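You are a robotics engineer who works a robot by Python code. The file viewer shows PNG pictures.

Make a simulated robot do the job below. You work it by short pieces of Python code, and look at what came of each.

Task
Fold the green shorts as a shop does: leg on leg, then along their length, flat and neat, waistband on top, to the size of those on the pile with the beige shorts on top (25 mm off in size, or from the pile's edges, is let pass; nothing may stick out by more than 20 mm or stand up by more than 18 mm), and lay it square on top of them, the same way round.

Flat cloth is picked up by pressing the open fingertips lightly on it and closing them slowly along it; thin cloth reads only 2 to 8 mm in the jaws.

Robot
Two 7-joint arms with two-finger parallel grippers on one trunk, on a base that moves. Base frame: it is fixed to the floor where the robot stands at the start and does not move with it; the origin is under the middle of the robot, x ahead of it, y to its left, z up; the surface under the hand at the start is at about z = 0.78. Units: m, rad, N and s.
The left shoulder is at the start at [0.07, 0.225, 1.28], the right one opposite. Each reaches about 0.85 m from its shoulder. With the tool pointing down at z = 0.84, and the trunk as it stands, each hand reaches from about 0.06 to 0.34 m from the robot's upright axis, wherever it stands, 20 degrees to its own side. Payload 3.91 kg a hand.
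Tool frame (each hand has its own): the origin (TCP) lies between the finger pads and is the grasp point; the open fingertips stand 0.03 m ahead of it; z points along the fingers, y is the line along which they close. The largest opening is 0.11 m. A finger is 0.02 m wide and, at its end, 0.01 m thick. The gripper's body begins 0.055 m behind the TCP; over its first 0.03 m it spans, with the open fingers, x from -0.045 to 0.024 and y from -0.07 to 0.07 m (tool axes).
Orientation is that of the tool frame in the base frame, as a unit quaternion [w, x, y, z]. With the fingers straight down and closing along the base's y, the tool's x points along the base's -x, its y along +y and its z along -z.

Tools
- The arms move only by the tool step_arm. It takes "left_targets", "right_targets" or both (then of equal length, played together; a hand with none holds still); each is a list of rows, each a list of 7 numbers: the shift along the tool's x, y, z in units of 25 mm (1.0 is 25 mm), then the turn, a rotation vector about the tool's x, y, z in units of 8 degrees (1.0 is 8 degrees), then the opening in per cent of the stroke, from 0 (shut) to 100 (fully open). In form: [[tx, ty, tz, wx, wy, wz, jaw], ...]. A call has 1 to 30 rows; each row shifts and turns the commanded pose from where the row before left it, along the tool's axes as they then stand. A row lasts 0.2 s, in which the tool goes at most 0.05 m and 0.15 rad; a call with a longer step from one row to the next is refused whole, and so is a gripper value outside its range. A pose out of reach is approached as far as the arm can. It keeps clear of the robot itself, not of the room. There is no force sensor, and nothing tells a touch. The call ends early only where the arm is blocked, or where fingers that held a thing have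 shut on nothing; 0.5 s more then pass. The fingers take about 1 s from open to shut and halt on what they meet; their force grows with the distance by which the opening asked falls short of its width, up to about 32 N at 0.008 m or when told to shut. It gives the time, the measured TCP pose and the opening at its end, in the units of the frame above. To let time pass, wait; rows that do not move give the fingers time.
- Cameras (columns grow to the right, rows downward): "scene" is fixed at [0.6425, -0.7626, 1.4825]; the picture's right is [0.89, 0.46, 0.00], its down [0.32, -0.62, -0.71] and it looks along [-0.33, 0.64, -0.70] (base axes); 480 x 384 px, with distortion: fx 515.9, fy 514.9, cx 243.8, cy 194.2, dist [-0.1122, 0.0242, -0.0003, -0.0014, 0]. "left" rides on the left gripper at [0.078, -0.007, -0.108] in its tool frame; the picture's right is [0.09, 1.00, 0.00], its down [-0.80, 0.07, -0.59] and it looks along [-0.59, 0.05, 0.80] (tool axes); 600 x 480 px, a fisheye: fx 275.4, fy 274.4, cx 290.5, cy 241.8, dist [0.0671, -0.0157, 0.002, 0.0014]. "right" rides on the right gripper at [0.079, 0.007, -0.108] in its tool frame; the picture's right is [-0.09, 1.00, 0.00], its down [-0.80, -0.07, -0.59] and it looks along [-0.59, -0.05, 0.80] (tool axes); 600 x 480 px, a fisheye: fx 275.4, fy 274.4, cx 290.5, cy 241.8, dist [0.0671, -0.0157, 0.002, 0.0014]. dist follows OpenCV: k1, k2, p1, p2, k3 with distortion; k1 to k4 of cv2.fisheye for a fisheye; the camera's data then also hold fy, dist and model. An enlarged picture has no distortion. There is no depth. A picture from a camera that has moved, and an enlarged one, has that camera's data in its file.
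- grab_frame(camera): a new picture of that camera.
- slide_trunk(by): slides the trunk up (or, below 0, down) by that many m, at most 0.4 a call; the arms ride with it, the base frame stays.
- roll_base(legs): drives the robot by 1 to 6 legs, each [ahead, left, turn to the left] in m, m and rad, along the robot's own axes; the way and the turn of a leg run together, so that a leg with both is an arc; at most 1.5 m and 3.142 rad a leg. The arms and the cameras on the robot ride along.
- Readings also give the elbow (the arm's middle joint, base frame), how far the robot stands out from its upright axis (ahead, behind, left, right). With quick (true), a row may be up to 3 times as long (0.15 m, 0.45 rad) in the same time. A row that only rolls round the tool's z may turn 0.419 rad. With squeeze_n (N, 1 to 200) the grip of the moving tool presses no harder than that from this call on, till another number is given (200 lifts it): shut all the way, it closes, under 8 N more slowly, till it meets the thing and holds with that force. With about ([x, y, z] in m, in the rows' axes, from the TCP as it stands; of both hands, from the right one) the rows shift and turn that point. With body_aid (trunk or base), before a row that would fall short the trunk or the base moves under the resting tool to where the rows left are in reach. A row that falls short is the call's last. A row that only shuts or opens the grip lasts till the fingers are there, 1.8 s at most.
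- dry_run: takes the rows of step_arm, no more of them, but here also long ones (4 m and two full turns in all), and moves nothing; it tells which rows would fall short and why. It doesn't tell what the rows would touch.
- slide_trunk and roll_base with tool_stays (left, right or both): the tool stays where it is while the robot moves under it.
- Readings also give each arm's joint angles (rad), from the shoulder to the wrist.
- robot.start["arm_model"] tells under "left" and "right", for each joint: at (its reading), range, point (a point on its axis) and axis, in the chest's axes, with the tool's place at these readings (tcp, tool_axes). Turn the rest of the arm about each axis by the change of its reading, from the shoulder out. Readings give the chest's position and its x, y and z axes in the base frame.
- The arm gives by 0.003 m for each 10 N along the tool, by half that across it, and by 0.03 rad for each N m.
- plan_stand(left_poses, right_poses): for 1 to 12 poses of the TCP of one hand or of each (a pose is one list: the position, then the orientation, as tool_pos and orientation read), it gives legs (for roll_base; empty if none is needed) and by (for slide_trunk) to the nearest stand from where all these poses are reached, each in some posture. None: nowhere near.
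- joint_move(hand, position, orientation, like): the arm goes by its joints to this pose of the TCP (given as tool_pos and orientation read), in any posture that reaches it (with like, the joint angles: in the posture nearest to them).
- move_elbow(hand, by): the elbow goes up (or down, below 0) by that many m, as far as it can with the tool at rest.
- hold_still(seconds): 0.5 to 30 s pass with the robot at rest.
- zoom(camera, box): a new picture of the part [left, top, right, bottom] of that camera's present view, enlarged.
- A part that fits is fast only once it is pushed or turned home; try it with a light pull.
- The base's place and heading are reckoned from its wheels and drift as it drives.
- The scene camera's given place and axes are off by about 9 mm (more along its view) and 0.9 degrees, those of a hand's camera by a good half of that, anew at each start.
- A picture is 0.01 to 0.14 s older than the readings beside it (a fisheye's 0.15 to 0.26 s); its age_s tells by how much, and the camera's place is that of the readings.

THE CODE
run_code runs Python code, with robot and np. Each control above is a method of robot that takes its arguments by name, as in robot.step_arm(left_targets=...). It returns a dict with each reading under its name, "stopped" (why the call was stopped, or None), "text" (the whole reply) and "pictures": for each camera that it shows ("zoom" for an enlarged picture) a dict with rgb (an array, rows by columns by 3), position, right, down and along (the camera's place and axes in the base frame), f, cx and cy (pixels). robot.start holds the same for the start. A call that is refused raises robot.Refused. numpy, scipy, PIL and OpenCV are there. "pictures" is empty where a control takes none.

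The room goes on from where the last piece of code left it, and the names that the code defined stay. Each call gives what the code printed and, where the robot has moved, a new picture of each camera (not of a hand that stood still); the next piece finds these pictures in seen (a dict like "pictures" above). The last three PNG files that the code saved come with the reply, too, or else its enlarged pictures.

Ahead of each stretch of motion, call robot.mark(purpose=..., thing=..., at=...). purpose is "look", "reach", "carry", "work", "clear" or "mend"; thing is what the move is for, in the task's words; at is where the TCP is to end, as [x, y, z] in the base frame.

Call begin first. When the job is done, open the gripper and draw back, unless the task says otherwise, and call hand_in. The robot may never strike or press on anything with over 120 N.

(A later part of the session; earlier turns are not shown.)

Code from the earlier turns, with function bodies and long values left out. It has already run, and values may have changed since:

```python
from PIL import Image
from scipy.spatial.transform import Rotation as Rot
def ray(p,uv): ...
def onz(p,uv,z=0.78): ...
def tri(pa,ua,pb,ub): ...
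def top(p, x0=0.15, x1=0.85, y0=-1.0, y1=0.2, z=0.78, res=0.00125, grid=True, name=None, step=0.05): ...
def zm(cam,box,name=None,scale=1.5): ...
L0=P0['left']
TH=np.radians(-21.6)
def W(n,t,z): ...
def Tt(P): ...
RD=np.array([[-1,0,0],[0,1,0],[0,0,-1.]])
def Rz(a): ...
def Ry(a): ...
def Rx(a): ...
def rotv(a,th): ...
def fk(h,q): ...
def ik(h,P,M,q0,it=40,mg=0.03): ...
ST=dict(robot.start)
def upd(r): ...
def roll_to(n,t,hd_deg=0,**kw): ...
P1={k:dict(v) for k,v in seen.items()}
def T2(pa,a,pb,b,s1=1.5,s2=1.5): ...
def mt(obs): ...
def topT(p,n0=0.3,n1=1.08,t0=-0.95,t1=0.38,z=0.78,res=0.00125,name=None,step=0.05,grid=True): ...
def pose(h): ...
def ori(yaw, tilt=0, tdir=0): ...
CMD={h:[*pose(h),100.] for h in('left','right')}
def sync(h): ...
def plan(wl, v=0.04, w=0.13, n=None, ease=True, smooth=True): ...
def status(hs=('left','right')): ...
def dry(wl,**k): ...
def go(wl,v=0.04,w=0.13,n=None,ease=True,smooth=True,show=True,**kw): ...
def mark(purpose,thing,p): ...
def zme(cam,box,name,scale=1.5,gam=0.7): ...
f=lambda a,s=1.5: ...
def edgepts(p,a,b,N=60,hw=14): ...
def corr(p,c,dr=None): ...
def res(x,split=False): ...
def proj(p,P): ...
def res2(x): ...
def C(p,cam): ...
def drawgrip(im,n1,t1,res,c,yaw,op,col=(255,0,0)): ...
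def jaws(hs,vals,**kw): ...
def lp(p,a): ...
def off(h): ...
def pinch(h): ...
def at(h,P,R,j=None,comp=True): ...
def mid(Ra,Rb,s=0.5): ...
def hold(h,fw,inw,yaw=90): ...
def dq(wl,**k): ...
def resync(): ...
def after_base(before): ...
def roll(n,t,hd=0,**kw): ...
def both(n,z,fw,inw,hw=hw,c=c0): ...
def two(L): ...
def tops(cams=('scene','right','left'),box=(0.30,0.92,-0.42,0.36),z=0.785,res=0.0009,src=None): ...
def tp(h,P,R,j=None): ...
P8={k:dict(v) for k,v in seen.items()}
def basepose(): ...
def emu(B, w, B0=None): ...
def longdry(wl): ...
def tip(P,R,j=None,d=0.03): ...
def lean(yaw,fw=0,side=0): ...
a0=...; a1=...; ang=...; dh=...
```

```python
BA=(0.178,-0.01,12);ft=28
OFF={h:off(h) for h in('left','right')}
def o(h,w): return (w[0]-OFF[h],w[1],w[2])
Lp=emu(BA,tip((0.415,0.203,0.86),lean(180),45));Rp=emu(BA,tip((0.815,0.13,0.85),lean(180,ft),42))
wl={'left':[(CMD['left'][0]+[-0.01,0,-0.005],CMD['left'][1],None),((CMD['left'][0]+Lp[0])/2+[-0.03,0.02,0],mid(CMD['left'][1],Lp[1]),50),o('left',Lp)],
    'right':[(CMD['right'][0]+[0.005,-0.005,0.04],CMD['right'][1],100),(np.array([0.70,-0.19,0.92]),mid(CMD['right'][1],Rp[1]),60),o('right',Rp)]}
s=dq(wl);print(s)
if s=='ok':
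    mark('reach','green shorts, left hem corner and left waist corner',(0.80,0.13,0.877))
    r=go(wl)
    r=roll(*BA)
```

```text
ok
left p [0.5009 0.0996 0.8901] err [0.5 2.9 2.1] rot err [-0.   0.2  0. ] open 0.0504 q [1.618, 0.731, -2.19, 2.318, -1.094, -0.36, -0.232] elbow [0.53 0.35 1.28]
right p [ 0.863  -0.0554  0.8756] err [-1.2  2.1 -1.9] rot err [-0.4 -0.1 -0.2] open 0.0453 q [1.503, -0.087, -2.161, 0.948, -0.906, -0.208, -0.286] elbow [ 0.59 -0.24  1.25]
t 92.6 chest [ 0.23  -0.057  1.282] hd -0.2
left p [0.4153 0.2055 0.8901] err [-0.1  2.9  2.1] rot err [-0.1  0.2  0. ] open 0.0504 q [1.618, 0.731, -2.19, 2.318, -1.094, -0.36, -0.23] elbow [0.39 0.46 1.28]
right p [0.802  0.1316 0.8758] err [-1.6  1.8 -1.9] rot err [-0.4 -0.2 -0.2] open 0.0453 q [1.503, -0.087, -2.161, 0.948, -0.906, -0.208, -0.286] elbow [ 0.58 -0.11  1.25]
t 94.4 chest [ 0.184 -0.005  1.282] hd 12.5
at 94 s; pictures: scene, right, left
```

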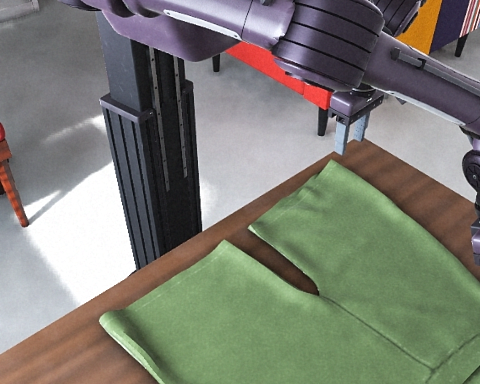

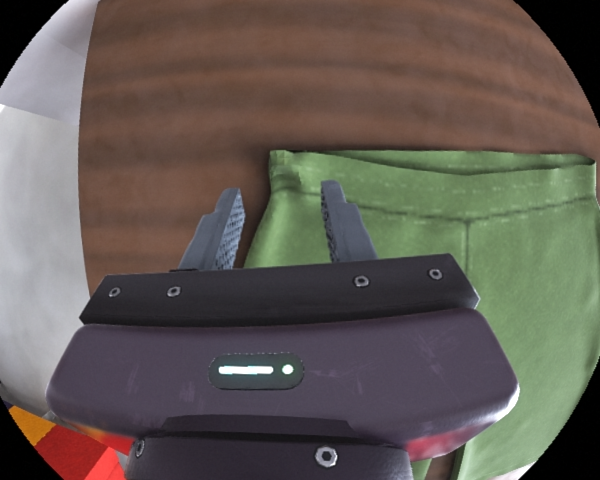

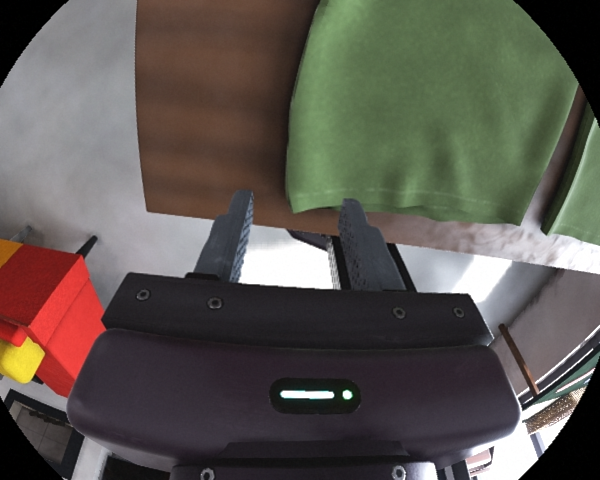

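```python
P9={k:dict(v) for k,v in seen.items()}
im=topT(C(seen['right'],'right'),0.74,0.90,-0.26,0.2,0.787,0.0004,step=0.02);im=(255*(im/255.)**0.8).astype(np.uint8);drawgrip(im,0.90,0.2,0.0004,(0.82,0.133),3.6,0.045)
im2=topT(C(seen['left'],'left'),0.33,0.55,-0.16,0.3,0.787,0.0004,step=0.02);im2=(255*(im2/255.)**0.7).astype(np.uint8);drawgrip(im2,0.55,0.3,0.0004,(0.41,0.205),3.6,0.05)
Image.fromarray(np.vstack([im[:,:1150],im2[:,:1150]])).save('a.png')
Zs9=zme('scene',[85,270,225,384],'z0.png',2,0.9)
Zr9=zme('right',[235,130,345,230],'z1.png',1.3,0.8)
```

```text
at 94 s; pictures: a.png, z0.png, z1.png
```

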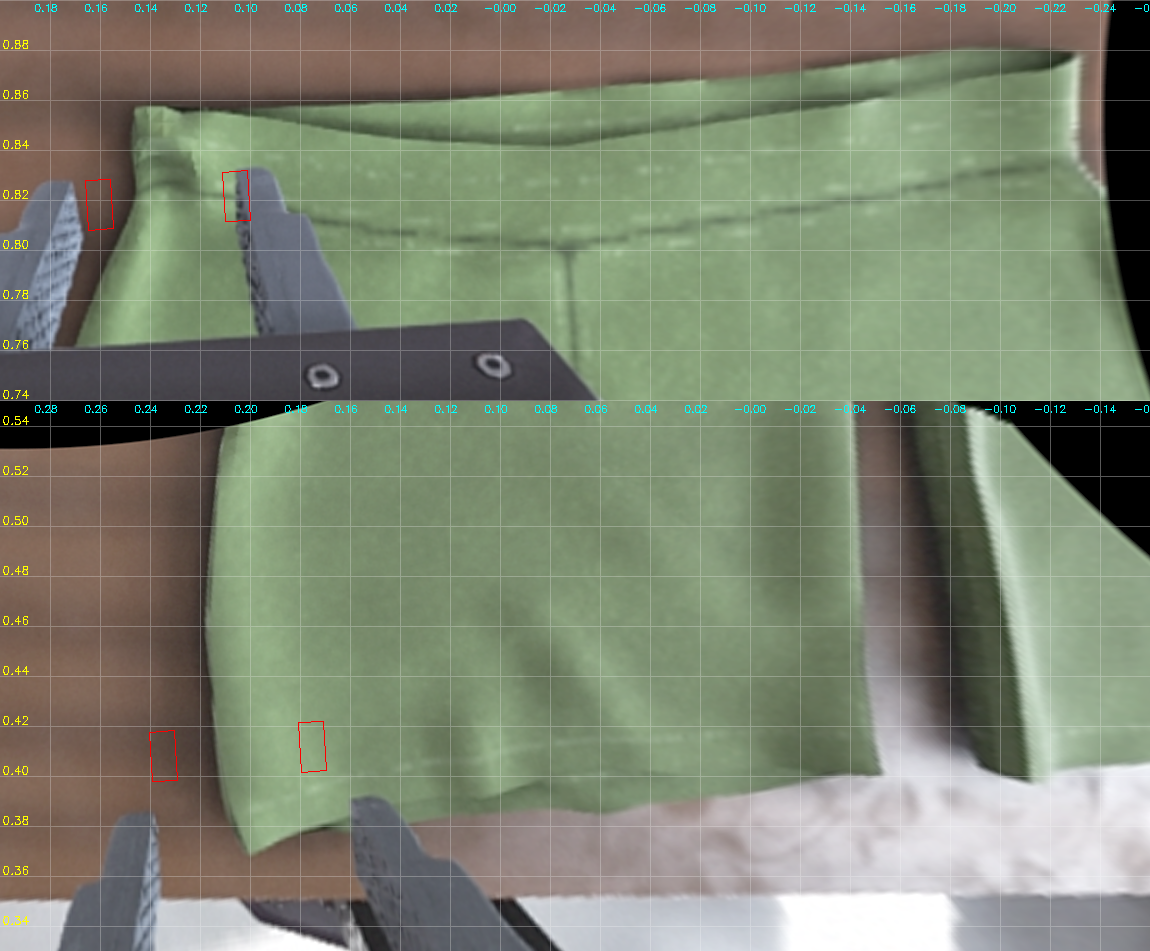

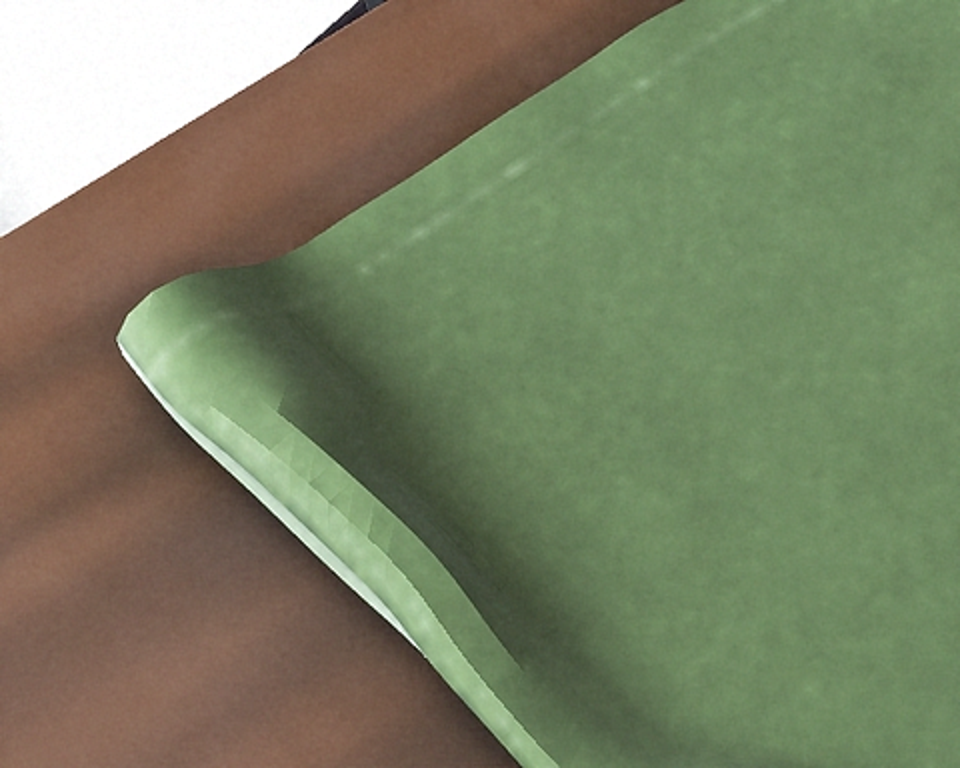

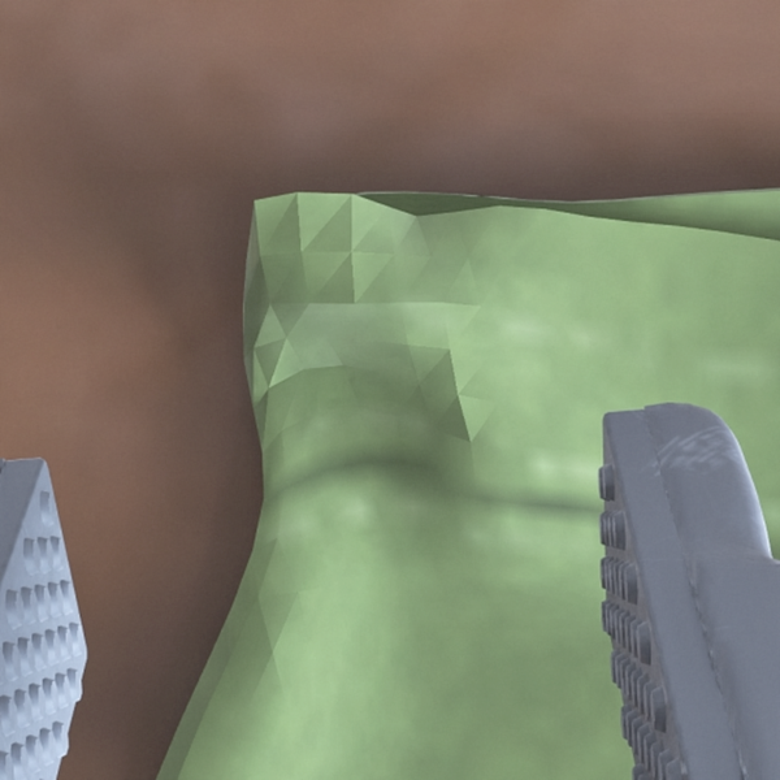

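```python
def onplane(p,uv,ax,val):
    d=Tt(ray(p,uv));o=Tt(p['position']);return o+d*((val-o[ax])/d[:,ax])[:,None]
Sx=C(Zs9,'scene')
pts=f([(117,340),(150,293),(190,274),(260,264),(310,240),(450,150),(660,12)],2)
for n in (0.404,0.41): print(onplane(Sx,pts,0,n).round(3))
print(Tt(onz(Sx,pts,0.784)).round(3))
Zs10=zme('scene',[205,145,365,305],'z0.png',2.2,0.9)
Zl10=zme('left',[270,130,600,270],'z1.png',2,0.7)
```

```text
[[ 0.404 -0.354  0.79 ]
 [ 0.404 -0.343  0.799]
 [ 0.404 -0.333  0.797]
 [ 0.404 -0.316  0.785]
 [ 0.404 -0.302  0.782]
 [ 0.404 -0.261  0.782]
 [ 0.404 -0.196  0.784]]
[[ 0.41  -0.355  0.798]
 [ 0.41  -0.345  0.808]
 [ 0.41  -0.334  0.805]
 [ 0.41  -0.318  0.793]
 [ 0.41  -0.304  0.79 ]
 [ 0.41  -0.264  0.791]
 [ 0.41  -0.199  0.792]]
[[ 0.4   -0.353  0.784]
 [ 0.394 -0.34   0.784]
 [ 0.395 -0.33   0.784]
 [ 0.404 -0.316  0.784]
 [ 0.406 -0.303  0.784]
 [ 0.405 -0.262  0.784]
 [ 0.404 -0.196  0.784]]
at 94 s; pictures: z0.png, z1.png
```

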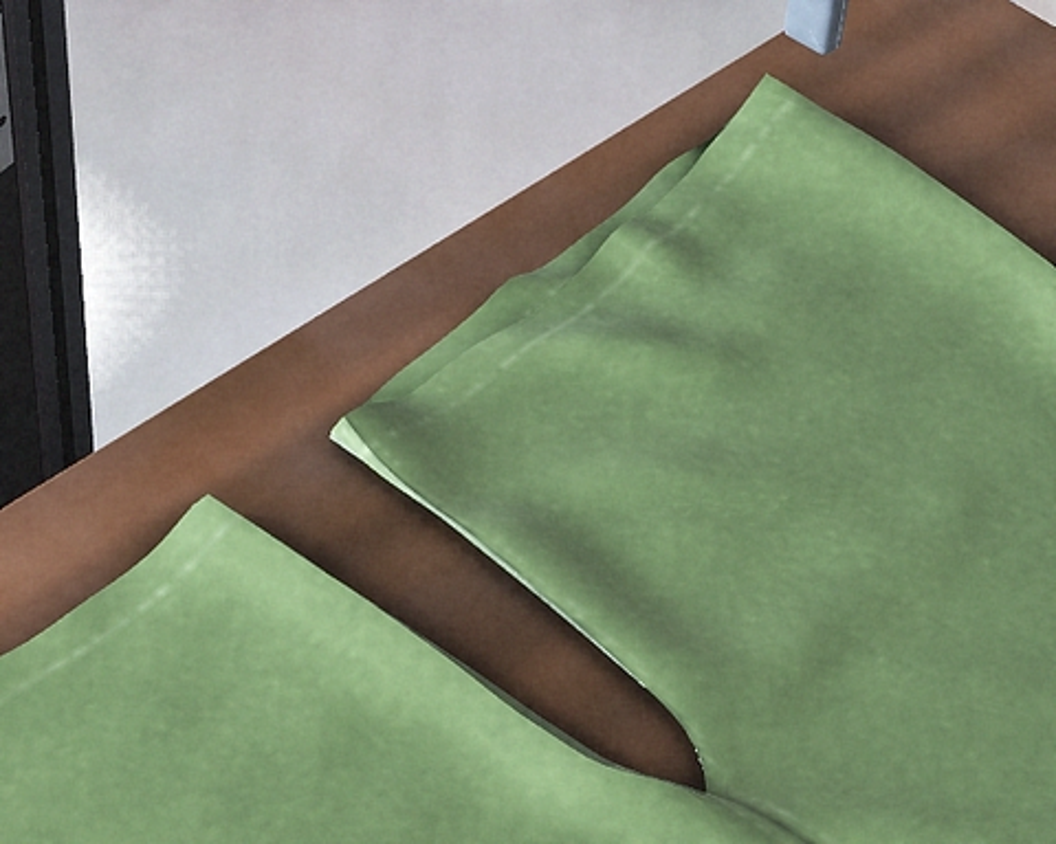

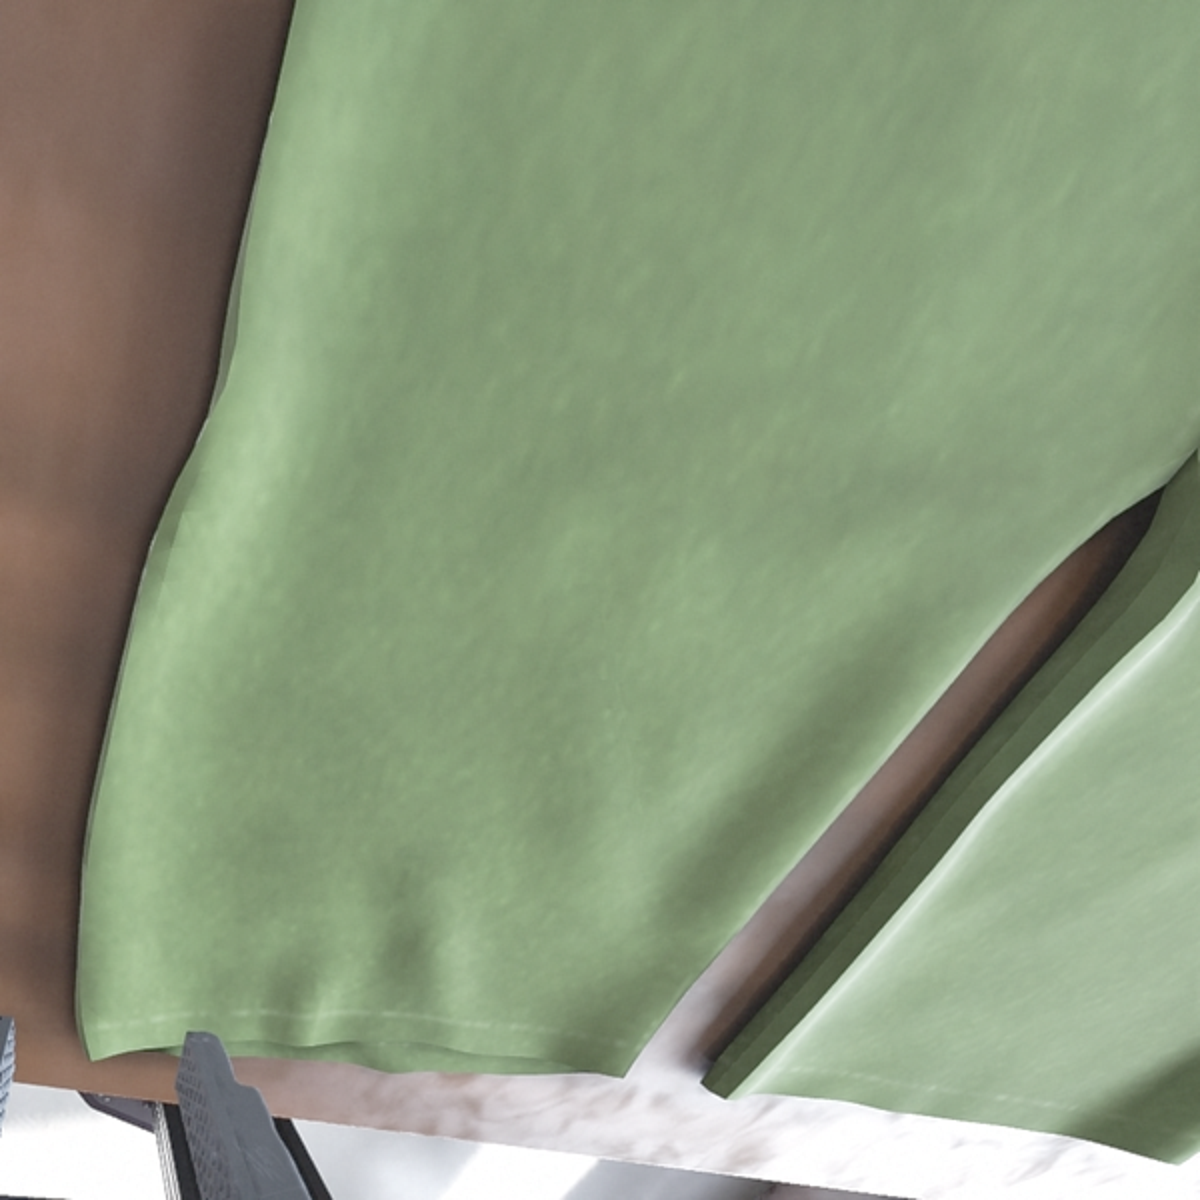

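```python
print(mt([(C(Zs10,'scene'),f((768,75),2.2)),(C(Zl10,'left'),f((91,1060),2))]))
OFF={h:off(h) for h in('left','right')}
wl={'left':[o('left',tip((0.410,0.204,0.80),lean(180),47)),o('left',tip((0.410,0.204,0.7805),lean(180),47))],
    'right':[o('right',tip((0.830,0.134,0.805),lean(180,ft),42)),o('right',tip((0.831,0.134,0.785),lean(180,ft),42))]}
s=dq(wl,v=0.02);print(s)
if s=='ok':
    mark('reach','green shorts, left hem corner and left waist corner',(0.41,0.204,0.8105))
    r=go(wl,v=0.02)
    for h in('left','right'):
        p,R=pose(h);print(h,'tip',(p+R[:,2]*0.03).round(4),'press',((off(h)-OFF[h])*1000).round(1))
```

```text
(array([0.3809, 0.2021, 0.8053]), [[-0.8, -1.0], [0.0, -1.4]])
ok
left p [0.4092 0.2035 0.8123] err [-0.9  2.5  3.9] rot err [-0.2 -0.   0.2] open 0.0504 q [1.349, 0.717, -2.185, 2.119, -0.962, -0.52, -0.429] elbow [0.38 0.46 1.22]
right p [0.818  0.1333 0.8149] err [-0.6  1.9  1.6] rot err [-0.4 -0.4 -0. ] open 0.0453 q [1.276, -0.19, -2.112, 0.574, -0.815, -0.216, -0.517] elbow [ 0.55 -0.08  1.19]
t 95.9 chest [ 0.182 -0.005  1.283] hd 12.5
left tip [0.4092 0.2034 0.7823] press [-0.8 -0.5  1.8]
right tip [0.8322 0.134  0.7885] press [1.  0.2 3.4]
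at 96 s; pictures: scene, right, left
```

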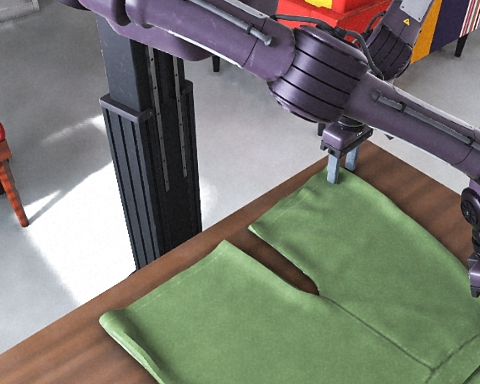

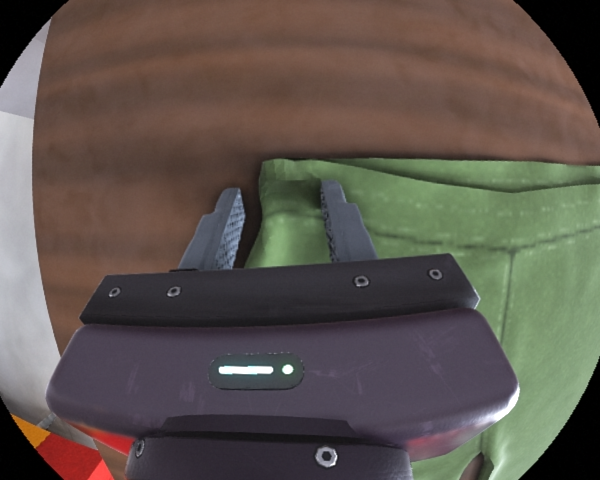

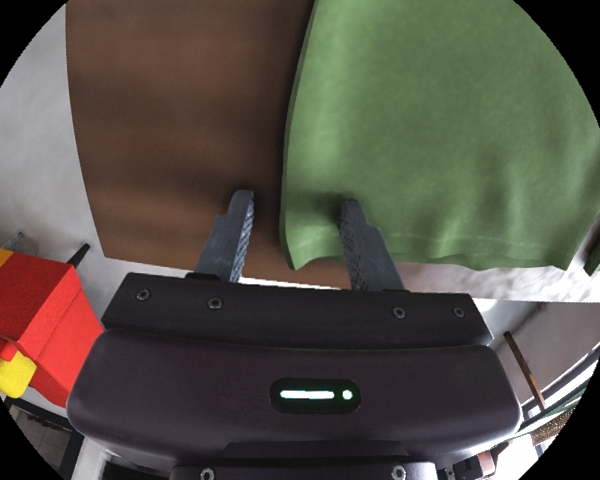

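```python
mark('work','green shorts: fold leg on leg',(0.41,0.204,0.8105))
r=jaws(['left','right'],[34,23,12,0])
Zl=zme('left',[220,130,380,280],'z0.png',1.3,0.7);Zr=zme('right',[210,130,370,270],'z1.png',1.3,0.8)
```

```text
left p [0.4097 0.2035 0.8124] err [-0.5  2.4  4. ] rot err [-0.1  0.1  0.3] open 0.0051 q [1.349, 0.716, -2.183, 2.117, -0.967, -0.518, -0.426] elbow [0.38 0.46 1.22]
right p [0.8186 0.1319 0.8151] err [0.  0.6 1.8] rot err [-0.4 -0.4 -0.4] open 0.0054 q [1.276, -0.188, -2.108, 0.572, -0.82, -0.218, -0.515] elbow [ 0.55 -0.08  1.19]
t 102.9 chest [ 0.183 -0.006  1.282] hd 12.5
at 103 s; pictures: scene, right, left, z0.png, z1.png
```

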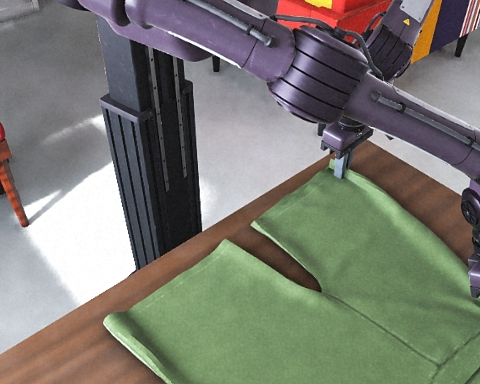

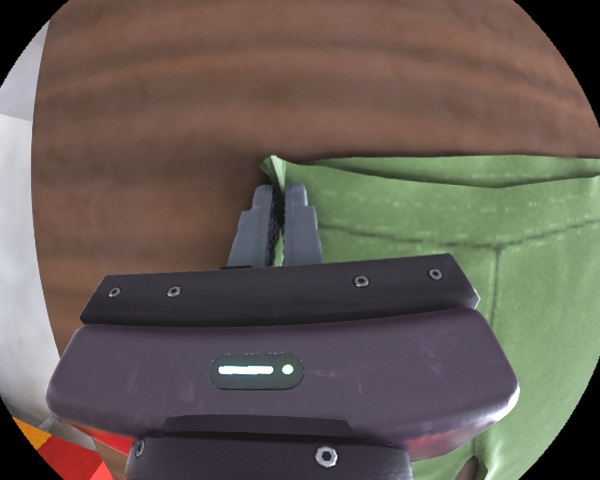

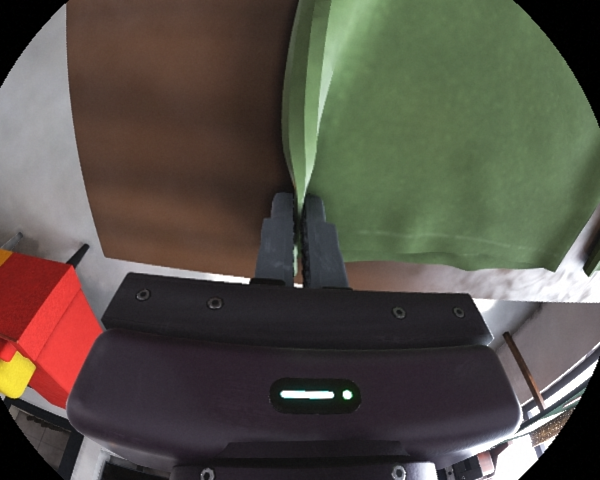

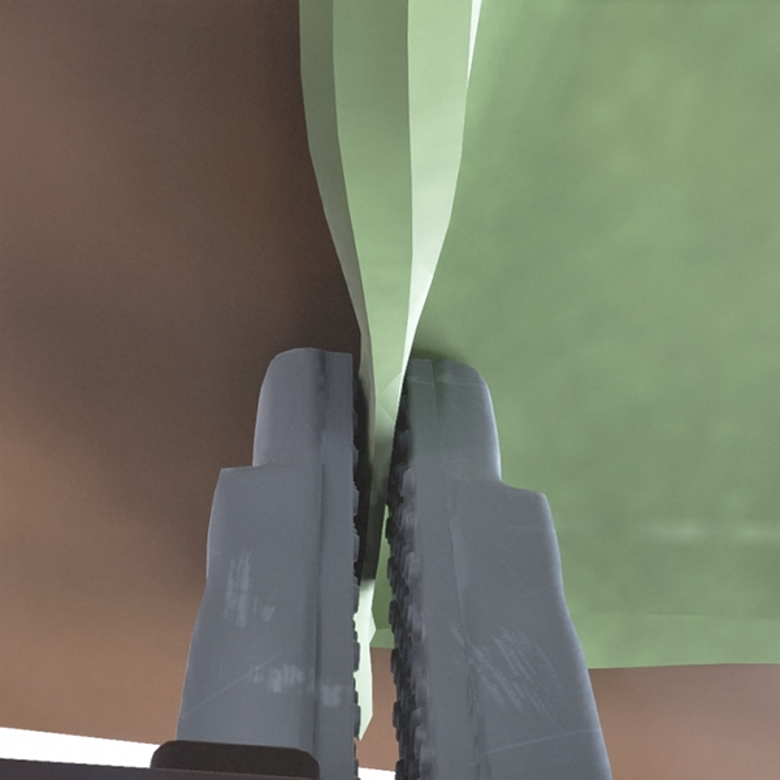

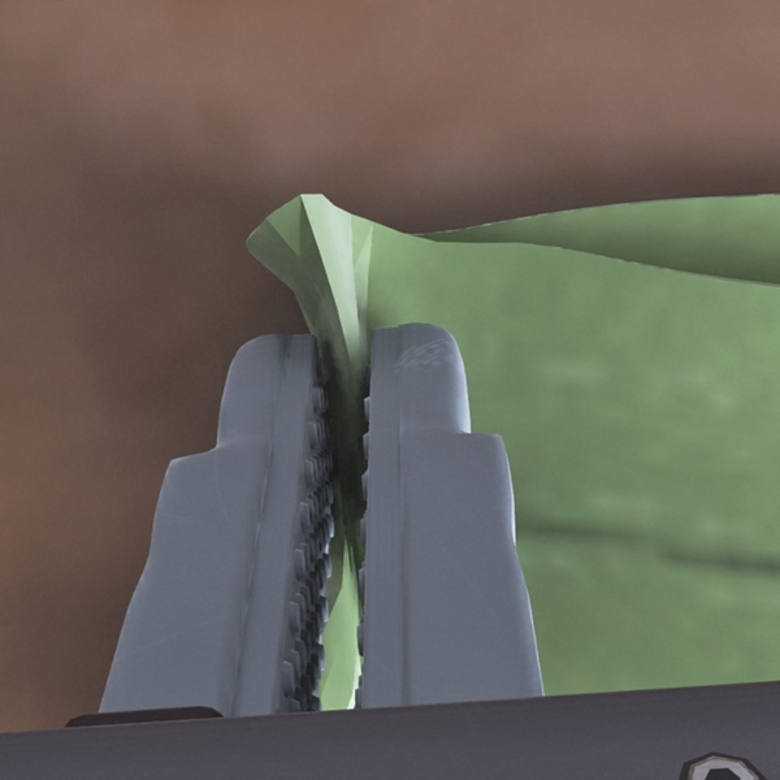

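```python
P10={k:dict(v) for k,v in seen.items()}
topT(C(seen['scene'],'scene'),0.33,0.90,-0.40,0.25,0.787,0.0007,name='a.png',step=0.025)
topT(C(seen['right'],'right'),0.55,0.90,-0.30,0.2,0.785,0.0005,name='b.png',step=0.025)
for h in('left','right'):
    p,R=pose(h);print(h,'tip',(p+R[:,2]*0.03).round(4))
```

```text
left tip [0.4096 0.2034 0.7824]
right tip [0.8329 0.1325 0.7887]
at 103 s; pictures: a.png, b.png
```

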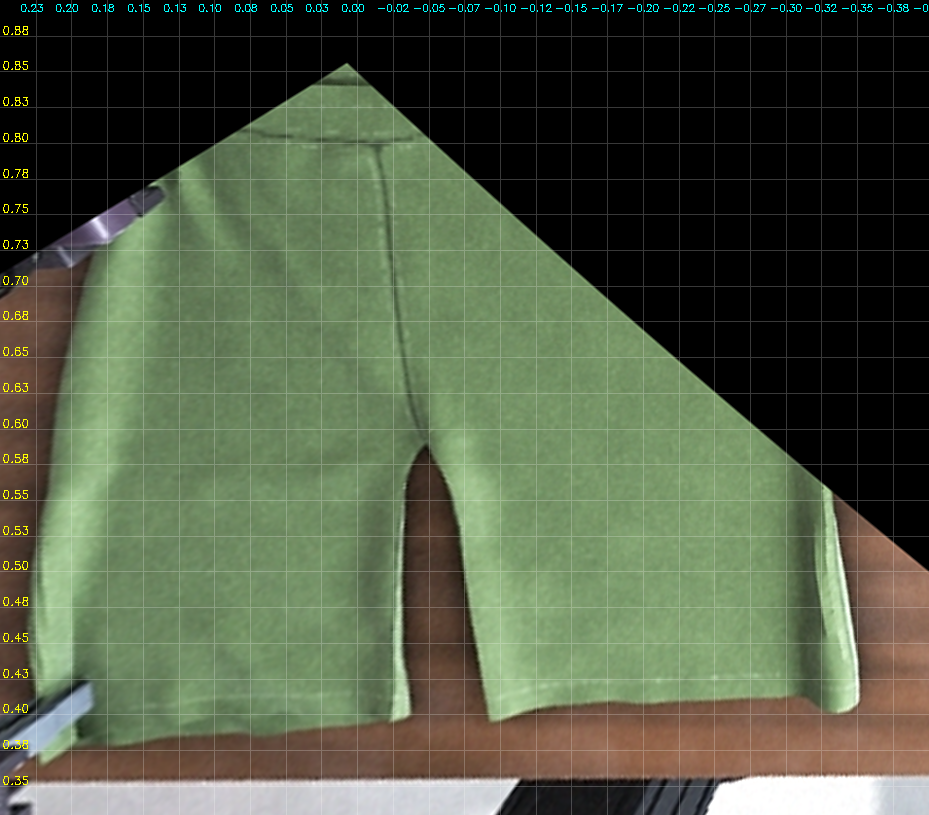

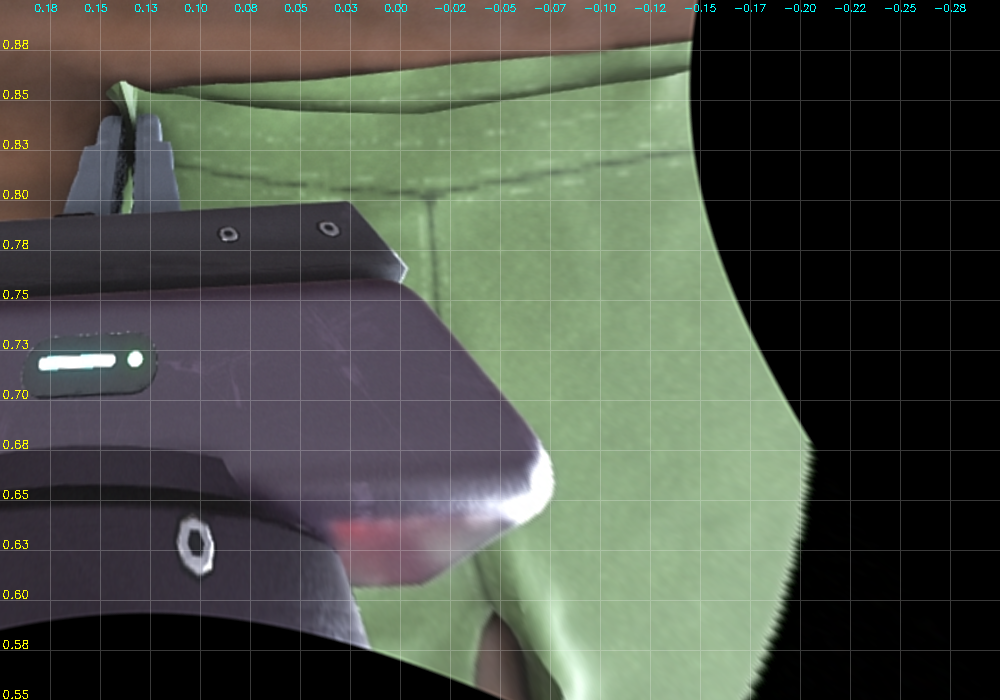

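```python
def tipof(h): p,R=pose(h);return p+R[:,2]*0.03
wl={'left':[o('left',tip((0.411,0.198,0.815),lean(180),0)),o('left',tip((0.414,0.146,0.912),lean(180),0))],
    'right':[o('right',tip((0.833,0.129,0.808),lean(180,ft),0)),o('right',tip((0.835,0.104,0.856),lean(180,ft),0))]}
s=dq(wl,v=0.025);print(s)
if s=='ok':
    mark('work','green shorts: fold leg on leg',(0.443,-0.32,0.83))
    r=go(wl,v=0.025)
a0=tipof('left')[:2];b0=tipof('right')[:2];a1=np.array([0.439,-0.249]);b1=np.array([0.851,-0.157])
dh=ang(b1-a1)-ang(b0-a0);B=basepose();pb=a1+Rz(dh)[:2,:2]@(np.array(B[:2])-a0);BB=(pb[0],pb[1],B[2]+dh);print(BB)
```

```text
ok
left p [0.4148 0.1459 0.9423] err [0.7 2.8 2.4] rot err [-0.1  0.1  0.2] open 0.0027 q [1.66, 0.524, -1.981, 2.391, -1.26, -0.211, 0.101] elbow [0.43 0.41 1.3 ]
right p [0.821  0.103  0.8826] err [-1.5  1.6 -1.7] rot err [-0.3  0.  -0.2] open 0.0054 q [1.473, 0.03, -2.03, 0.976, -0.935, -0.286, -0.421] elbow [ 0.58 -0.14  1.24]
t 105.2 chest [ 0.185 -0.006  1.28 ] hd 12.5
(np.float64(0.26375207022596503), np.float64(-0.47127096771216953), np.float64(30.801510262870472))
at 105 s; pictures: scene, right, left
```

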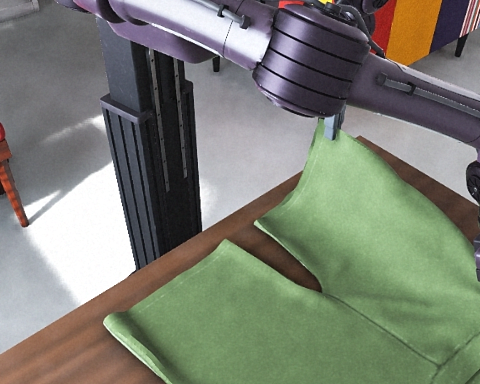

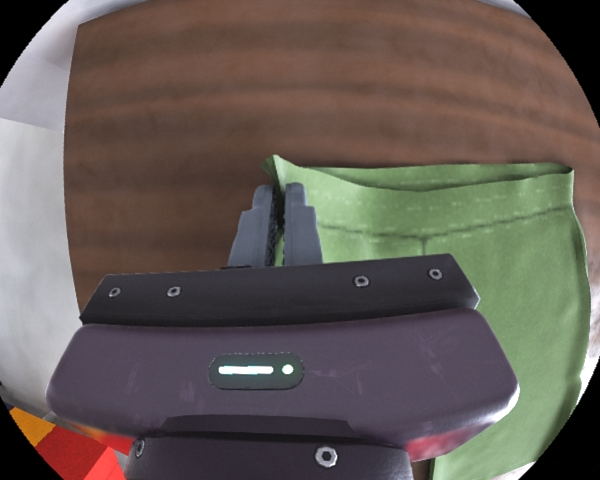

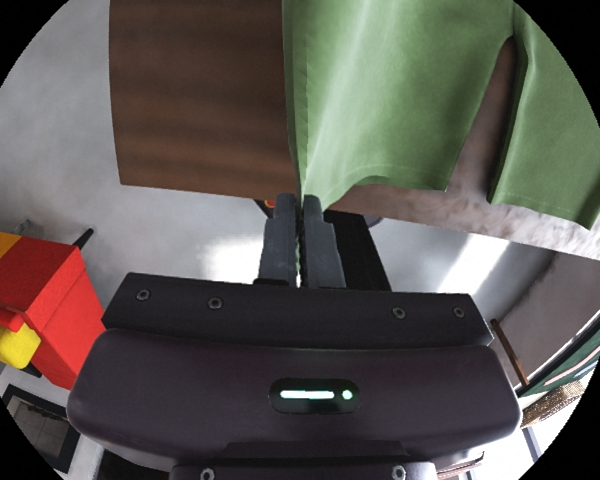

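```python
r=roll(*BB)
print(tipof('left'),tipof('right'))
```

```text
left p [ 0.4405 -0.253   0.9423] err [-0.2  2.9  2.4] rot err [-0.2  0.   0.2] open 0.0027 q [1.658, 0.524, -1.981, 2.391, -1.26, -0.213, 0.099] elbow [0.37 0.01 1.3 ]
right p [ 0.8395 -0.1666  0.8826] err [-2.   1.1 -1.7] rot err [-0.3 -0.1 -0.2] open 0.0054 q [1.473, 0.028, -2.03, 0.976, -0.935, -0.288, -0.419] elbow [ 0.69 -0.47  1.24]
t 108.7 chest [ 0.269 -0.469  1.28 ] hd 30.5
[ 0.44041826 -0.25304082  0.91230006] [ 0.8526877  -0.16153765  0.85614363]
at 109 s; pictures: scene, right, left
```

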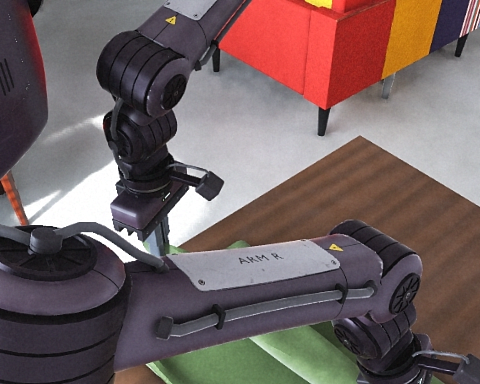

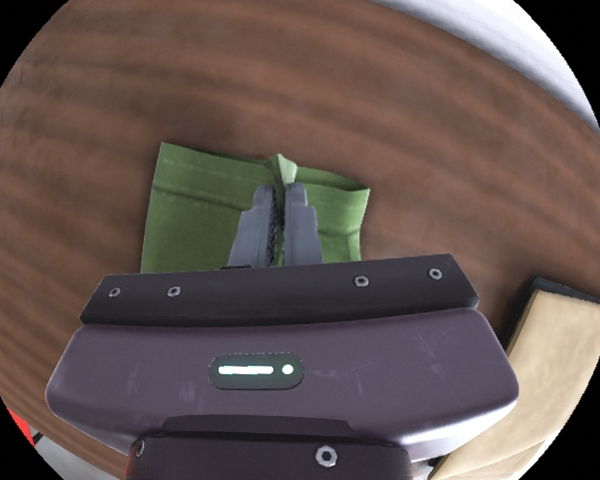

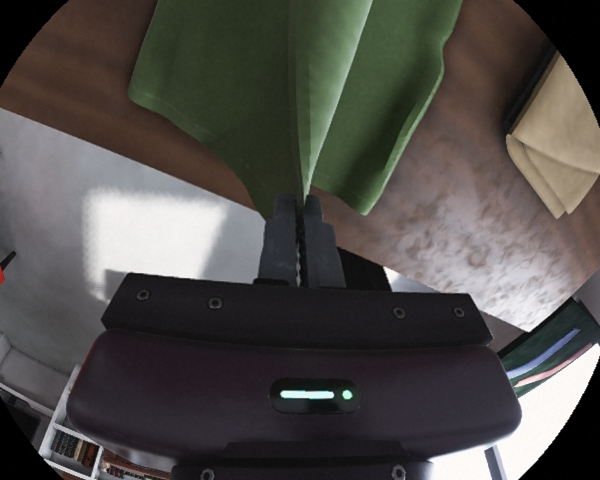

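```python
P11={k:dict(v) for k,v in seen.items()}
def gam(im,g=0.7): return (255*(im/255.)**g).astype(np.uint8)
Image.fromarray(gam(topT(C(seen['left'],'left'),0.33,0.66,-0.45,0.05,0.787,0.0005,step=0.025))).save('a.png')
Image.fromarray(gam(topT(C(seen['right'],'right'),0.72,0.92,-0.45,0.05,0.787,0.0005,step=0.025))).save('b.png')
Zl=zme('left',[110,0,330,230],'z0.png',1.5,0.6)
```

```text
at 109 s; pictures: a.png, b.png, z0.png
```

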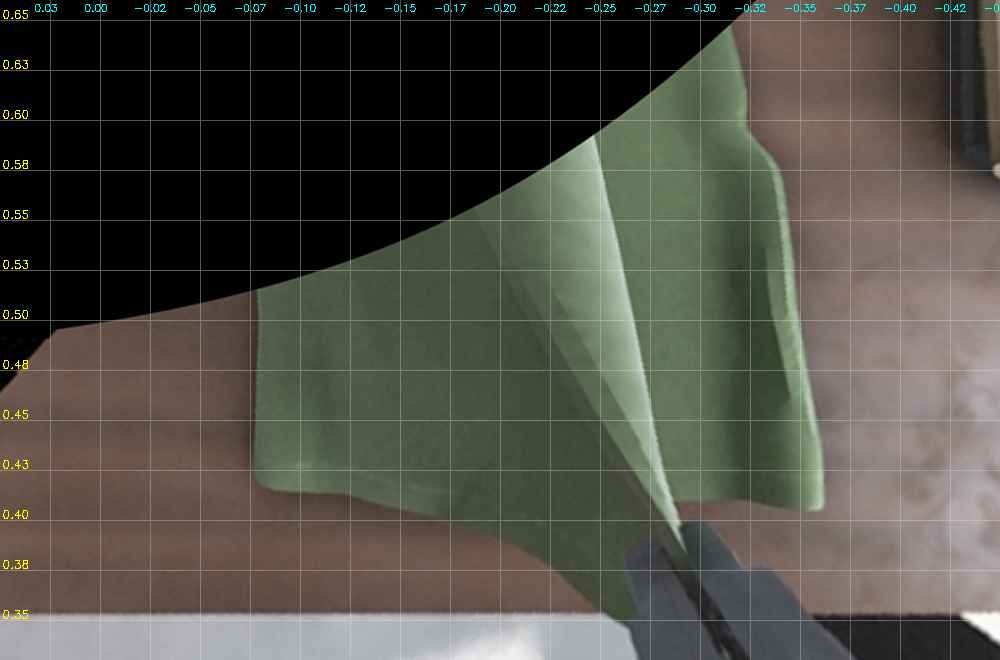

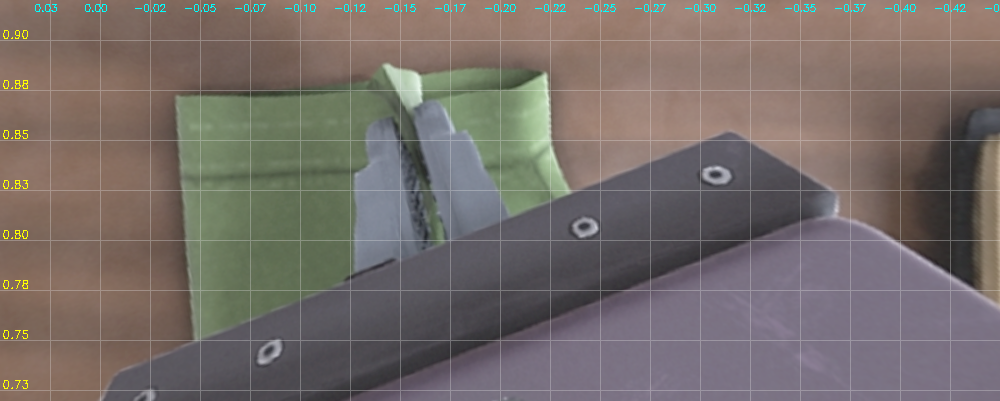

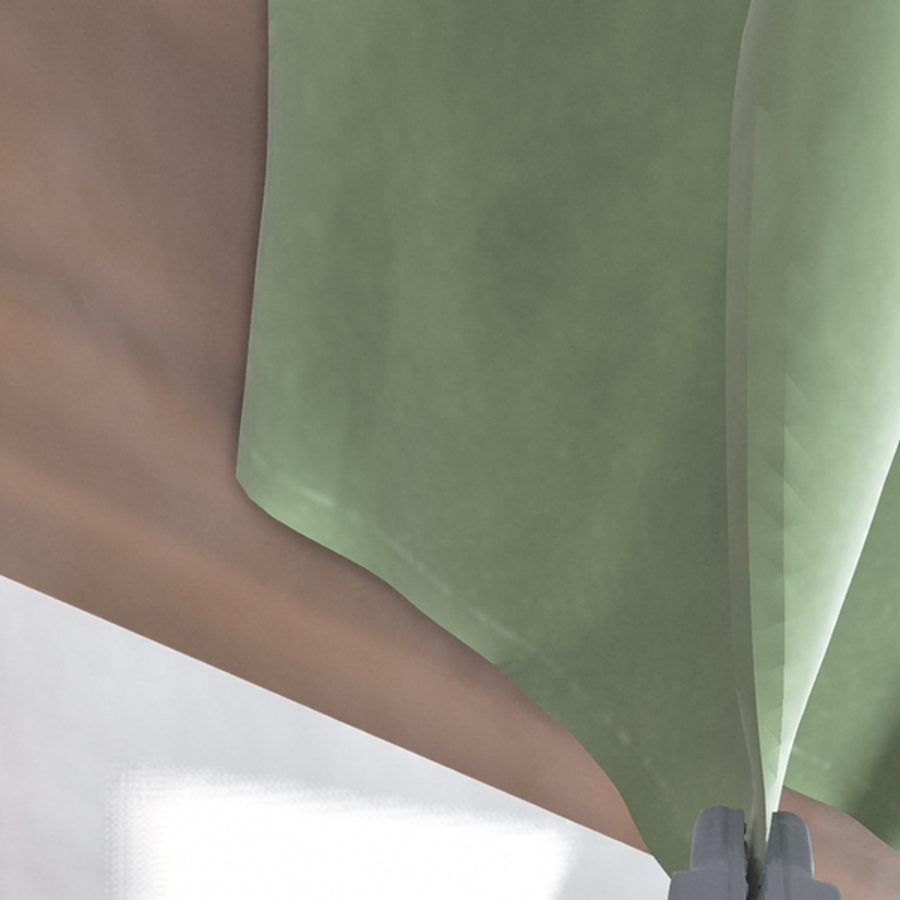

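```python
OFF={h:off(h) for h in('left','right')}
wl={'left':[o('left',tip((0.443,-0.300,0.86),Rz(8)@lean(180,0,10),0)),o('left',tip((0.444,-0.324,0.80),lean(180,0,22),0))],
    'right':[o('right',tip((0.855,-0.185,0.828),Rz(8)@lean(180,20,15),0)),o('right',tip((0.857,-0.196,0.799),lean(180,12,28),0))]}
s=dq(wl,v=0.025);print(s)
if s=='ok':
    r=go(wl,v=0.025)
    print(tipof('left'),tipof('right'))
    Image.fromarray(gam(topT(C(seen['left'],'left'),0.33,0.66,-0.45,0.05,0.795,0.0005,step=0.025))).save('a.png') if False else None
```

```text
ok
left p [ 0.4452 -0.3353  0.8277] err [0.3 2.8 2.3] rot err [0.  0.  0.3] open 0.0027 q [1.421, -0.332, -2.257, 1.855, -1.384, -0.246, 0.22] elbow [ 0.5  -0.2   1.23]
right p [ 0.8521 -0.2106  0.8253] err [-1.5  0.6 -1.4] rot err [-0.2 -0.1  0.1] open 0.0051 q [1.276, 0.386, -1.874, 1.096, -0.552, -0.089, -0.354] elbow [ 0.72 -0.57  1.19]
t 111.2 chest [ 0.27  -0.471  1.28 ] hd 30.5
[ 0.44438911 -0.32402973  0.79989314] [ 0.85744619 -0.19657231  0.79934434]
at 111 s; pictures: scene, right, left
```

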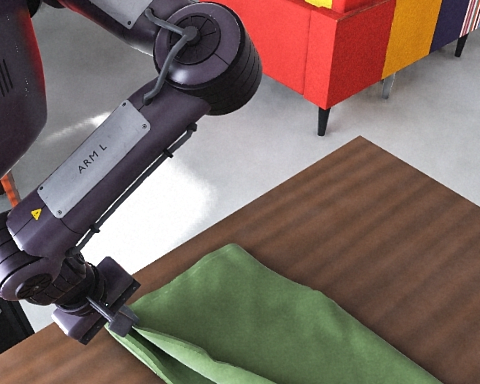

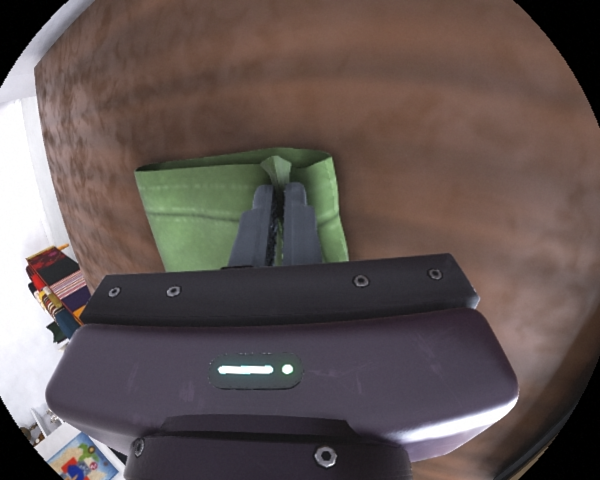

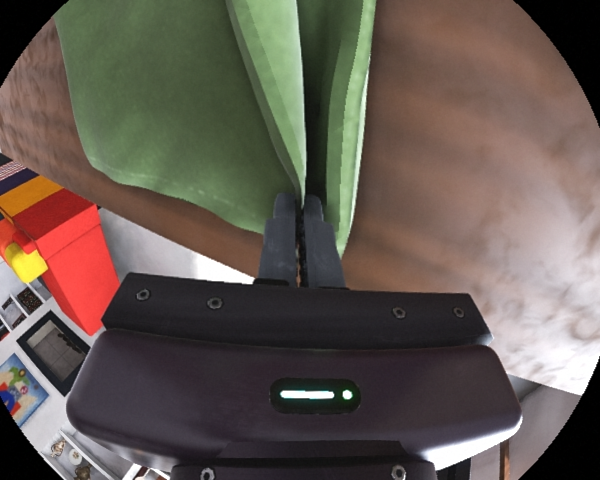

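```python
mark('clear','green shorts',(0.45,-0.39,0.90))
r=jaws(['left','right'],[18])
wl={'left':[o('left',tip((0.447,-0.362,0.808),lean(180,0,15),22)),o('left',tip((0.455,-0.37,0.87),lean(180,0,5),40))],
    'right':[o('right',tip((0.859,-0.235,0.802),lean(180,12,20),22)),o('right',tip((0.845,-0.245,0.87),lean(180,12,10),40))]}
s=dq(wl,v=0.02);print(s)
if s=='ok':
    r=go(wl,v=0.02)
```

```text
left p [ 0.4442 -0.3352  0.8282] err [-0.7  2.9  2.8] rot err [0.  0.  0.3] open 0.0195 q [1.422, -0.332, -2.255, 1.861, -1.384, -0.244, 0.223] elbow [ 0.5  -0.2   1.23]
right p [ 0.8526 -0.2105  0.8254] err [-1.   0.7 -1.3] rot err [-0.2  0.1 -0.2] open 0.0201 q [1.276, 0.384, -1.873, 1.094, -0.553, -0.089, -0.349] elbow [ 0.72 -0.57  1.19]
t 112.2 chest [ 0.27  -0.471  1.28 ] hd 30.5
left hand would fall short: row 2 (row 2: the arm would meet the robot's body; short by 0.009 m and 0.035 rad;
at 113 s; pictures: scene, right, left
```

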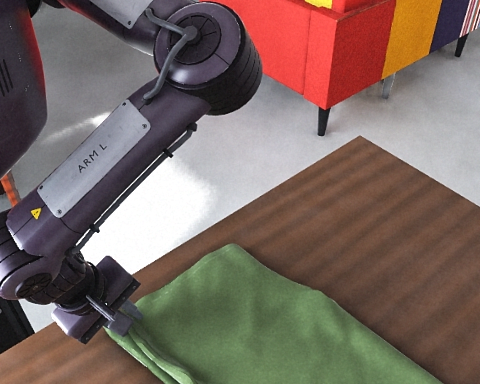

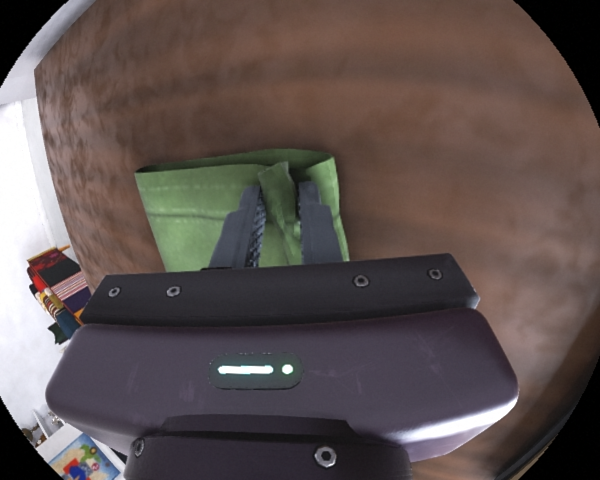

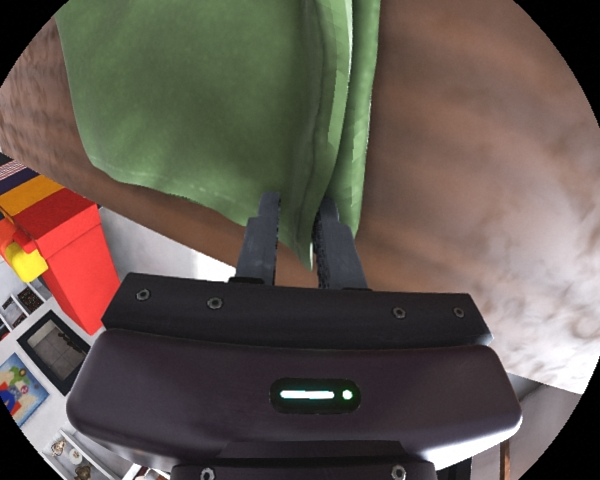

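```python
wl={'left':[o('left',tip((0.447,-0.362,0.806),lean(180,-4,8),22)),o('left',tip((0.47,-0.36,0.87),lean(180,-5,0),40))],
    'right':[o('right',tip((0.859,-0.235,0.802),lean(180,12,20),22)),o('right',tip((0.845,-0.245,0.87),lean(180,12,10),40))]}
s=dq(wl,v=0.02);print(s)
if s=='ok':
    r=go(wl,v=0.02)
```

```text
ok
left p [ 0.4727 -0.3592  0.9   ] err [-0.1  3.5  2.5] rot err [0.1 0.1 0. ] open 0.0447 q [1.578, 0.031, -2.014, 2.07, -1.18, -0.115, -0.044] elbow [ 0.47 -0.1   1.28]
right p [ 0.8396 -0.2495  0.8996] err [-1.4  2.  -1. ] rot err [-0.4  0.2 -0.1] open 0.045 q [1.491, 0.363, -1.878, 1.236, -1.023, -0.136, -0.199] elbow [ 0.73 -0.56  1.25]
t 115.4 chest [ 0.27  -0.47   1.282] hd 30.5
at 115 s; pictures: scene, right, left
```

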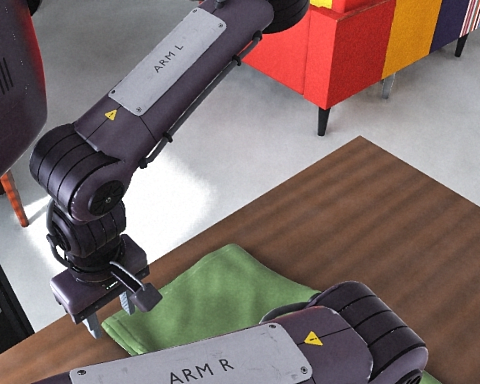

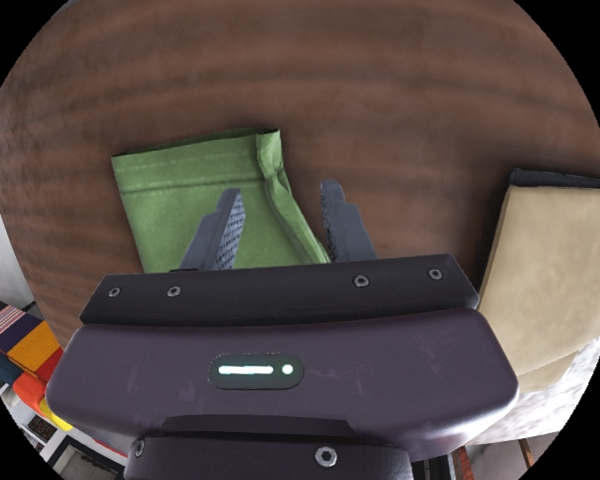

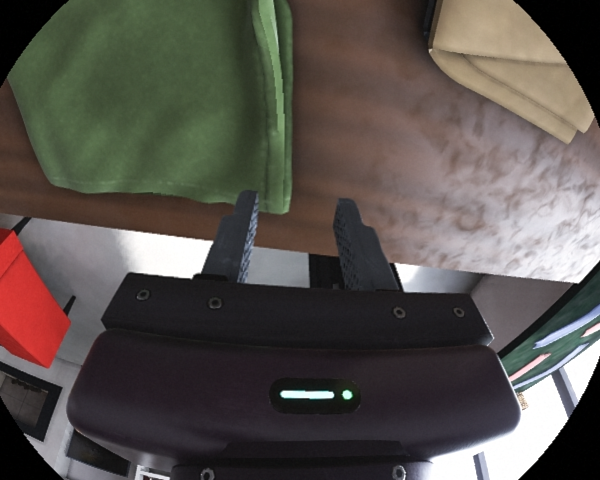

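```python
P12={k:dict(v) for k,v in seen.items()}
Zr12=zme('right',[220,110,350,270],'z0.png',1.5,0.8)
Zl12=zme('left',[180,0,360,230],'z1.png',1.5,0.65)
Zs12=zme('scene',[90,230,260,370],'z2.png',2.2,0.8)
```

```text
at 115 s; pictures: z0.png, z1.png, z2.png
```

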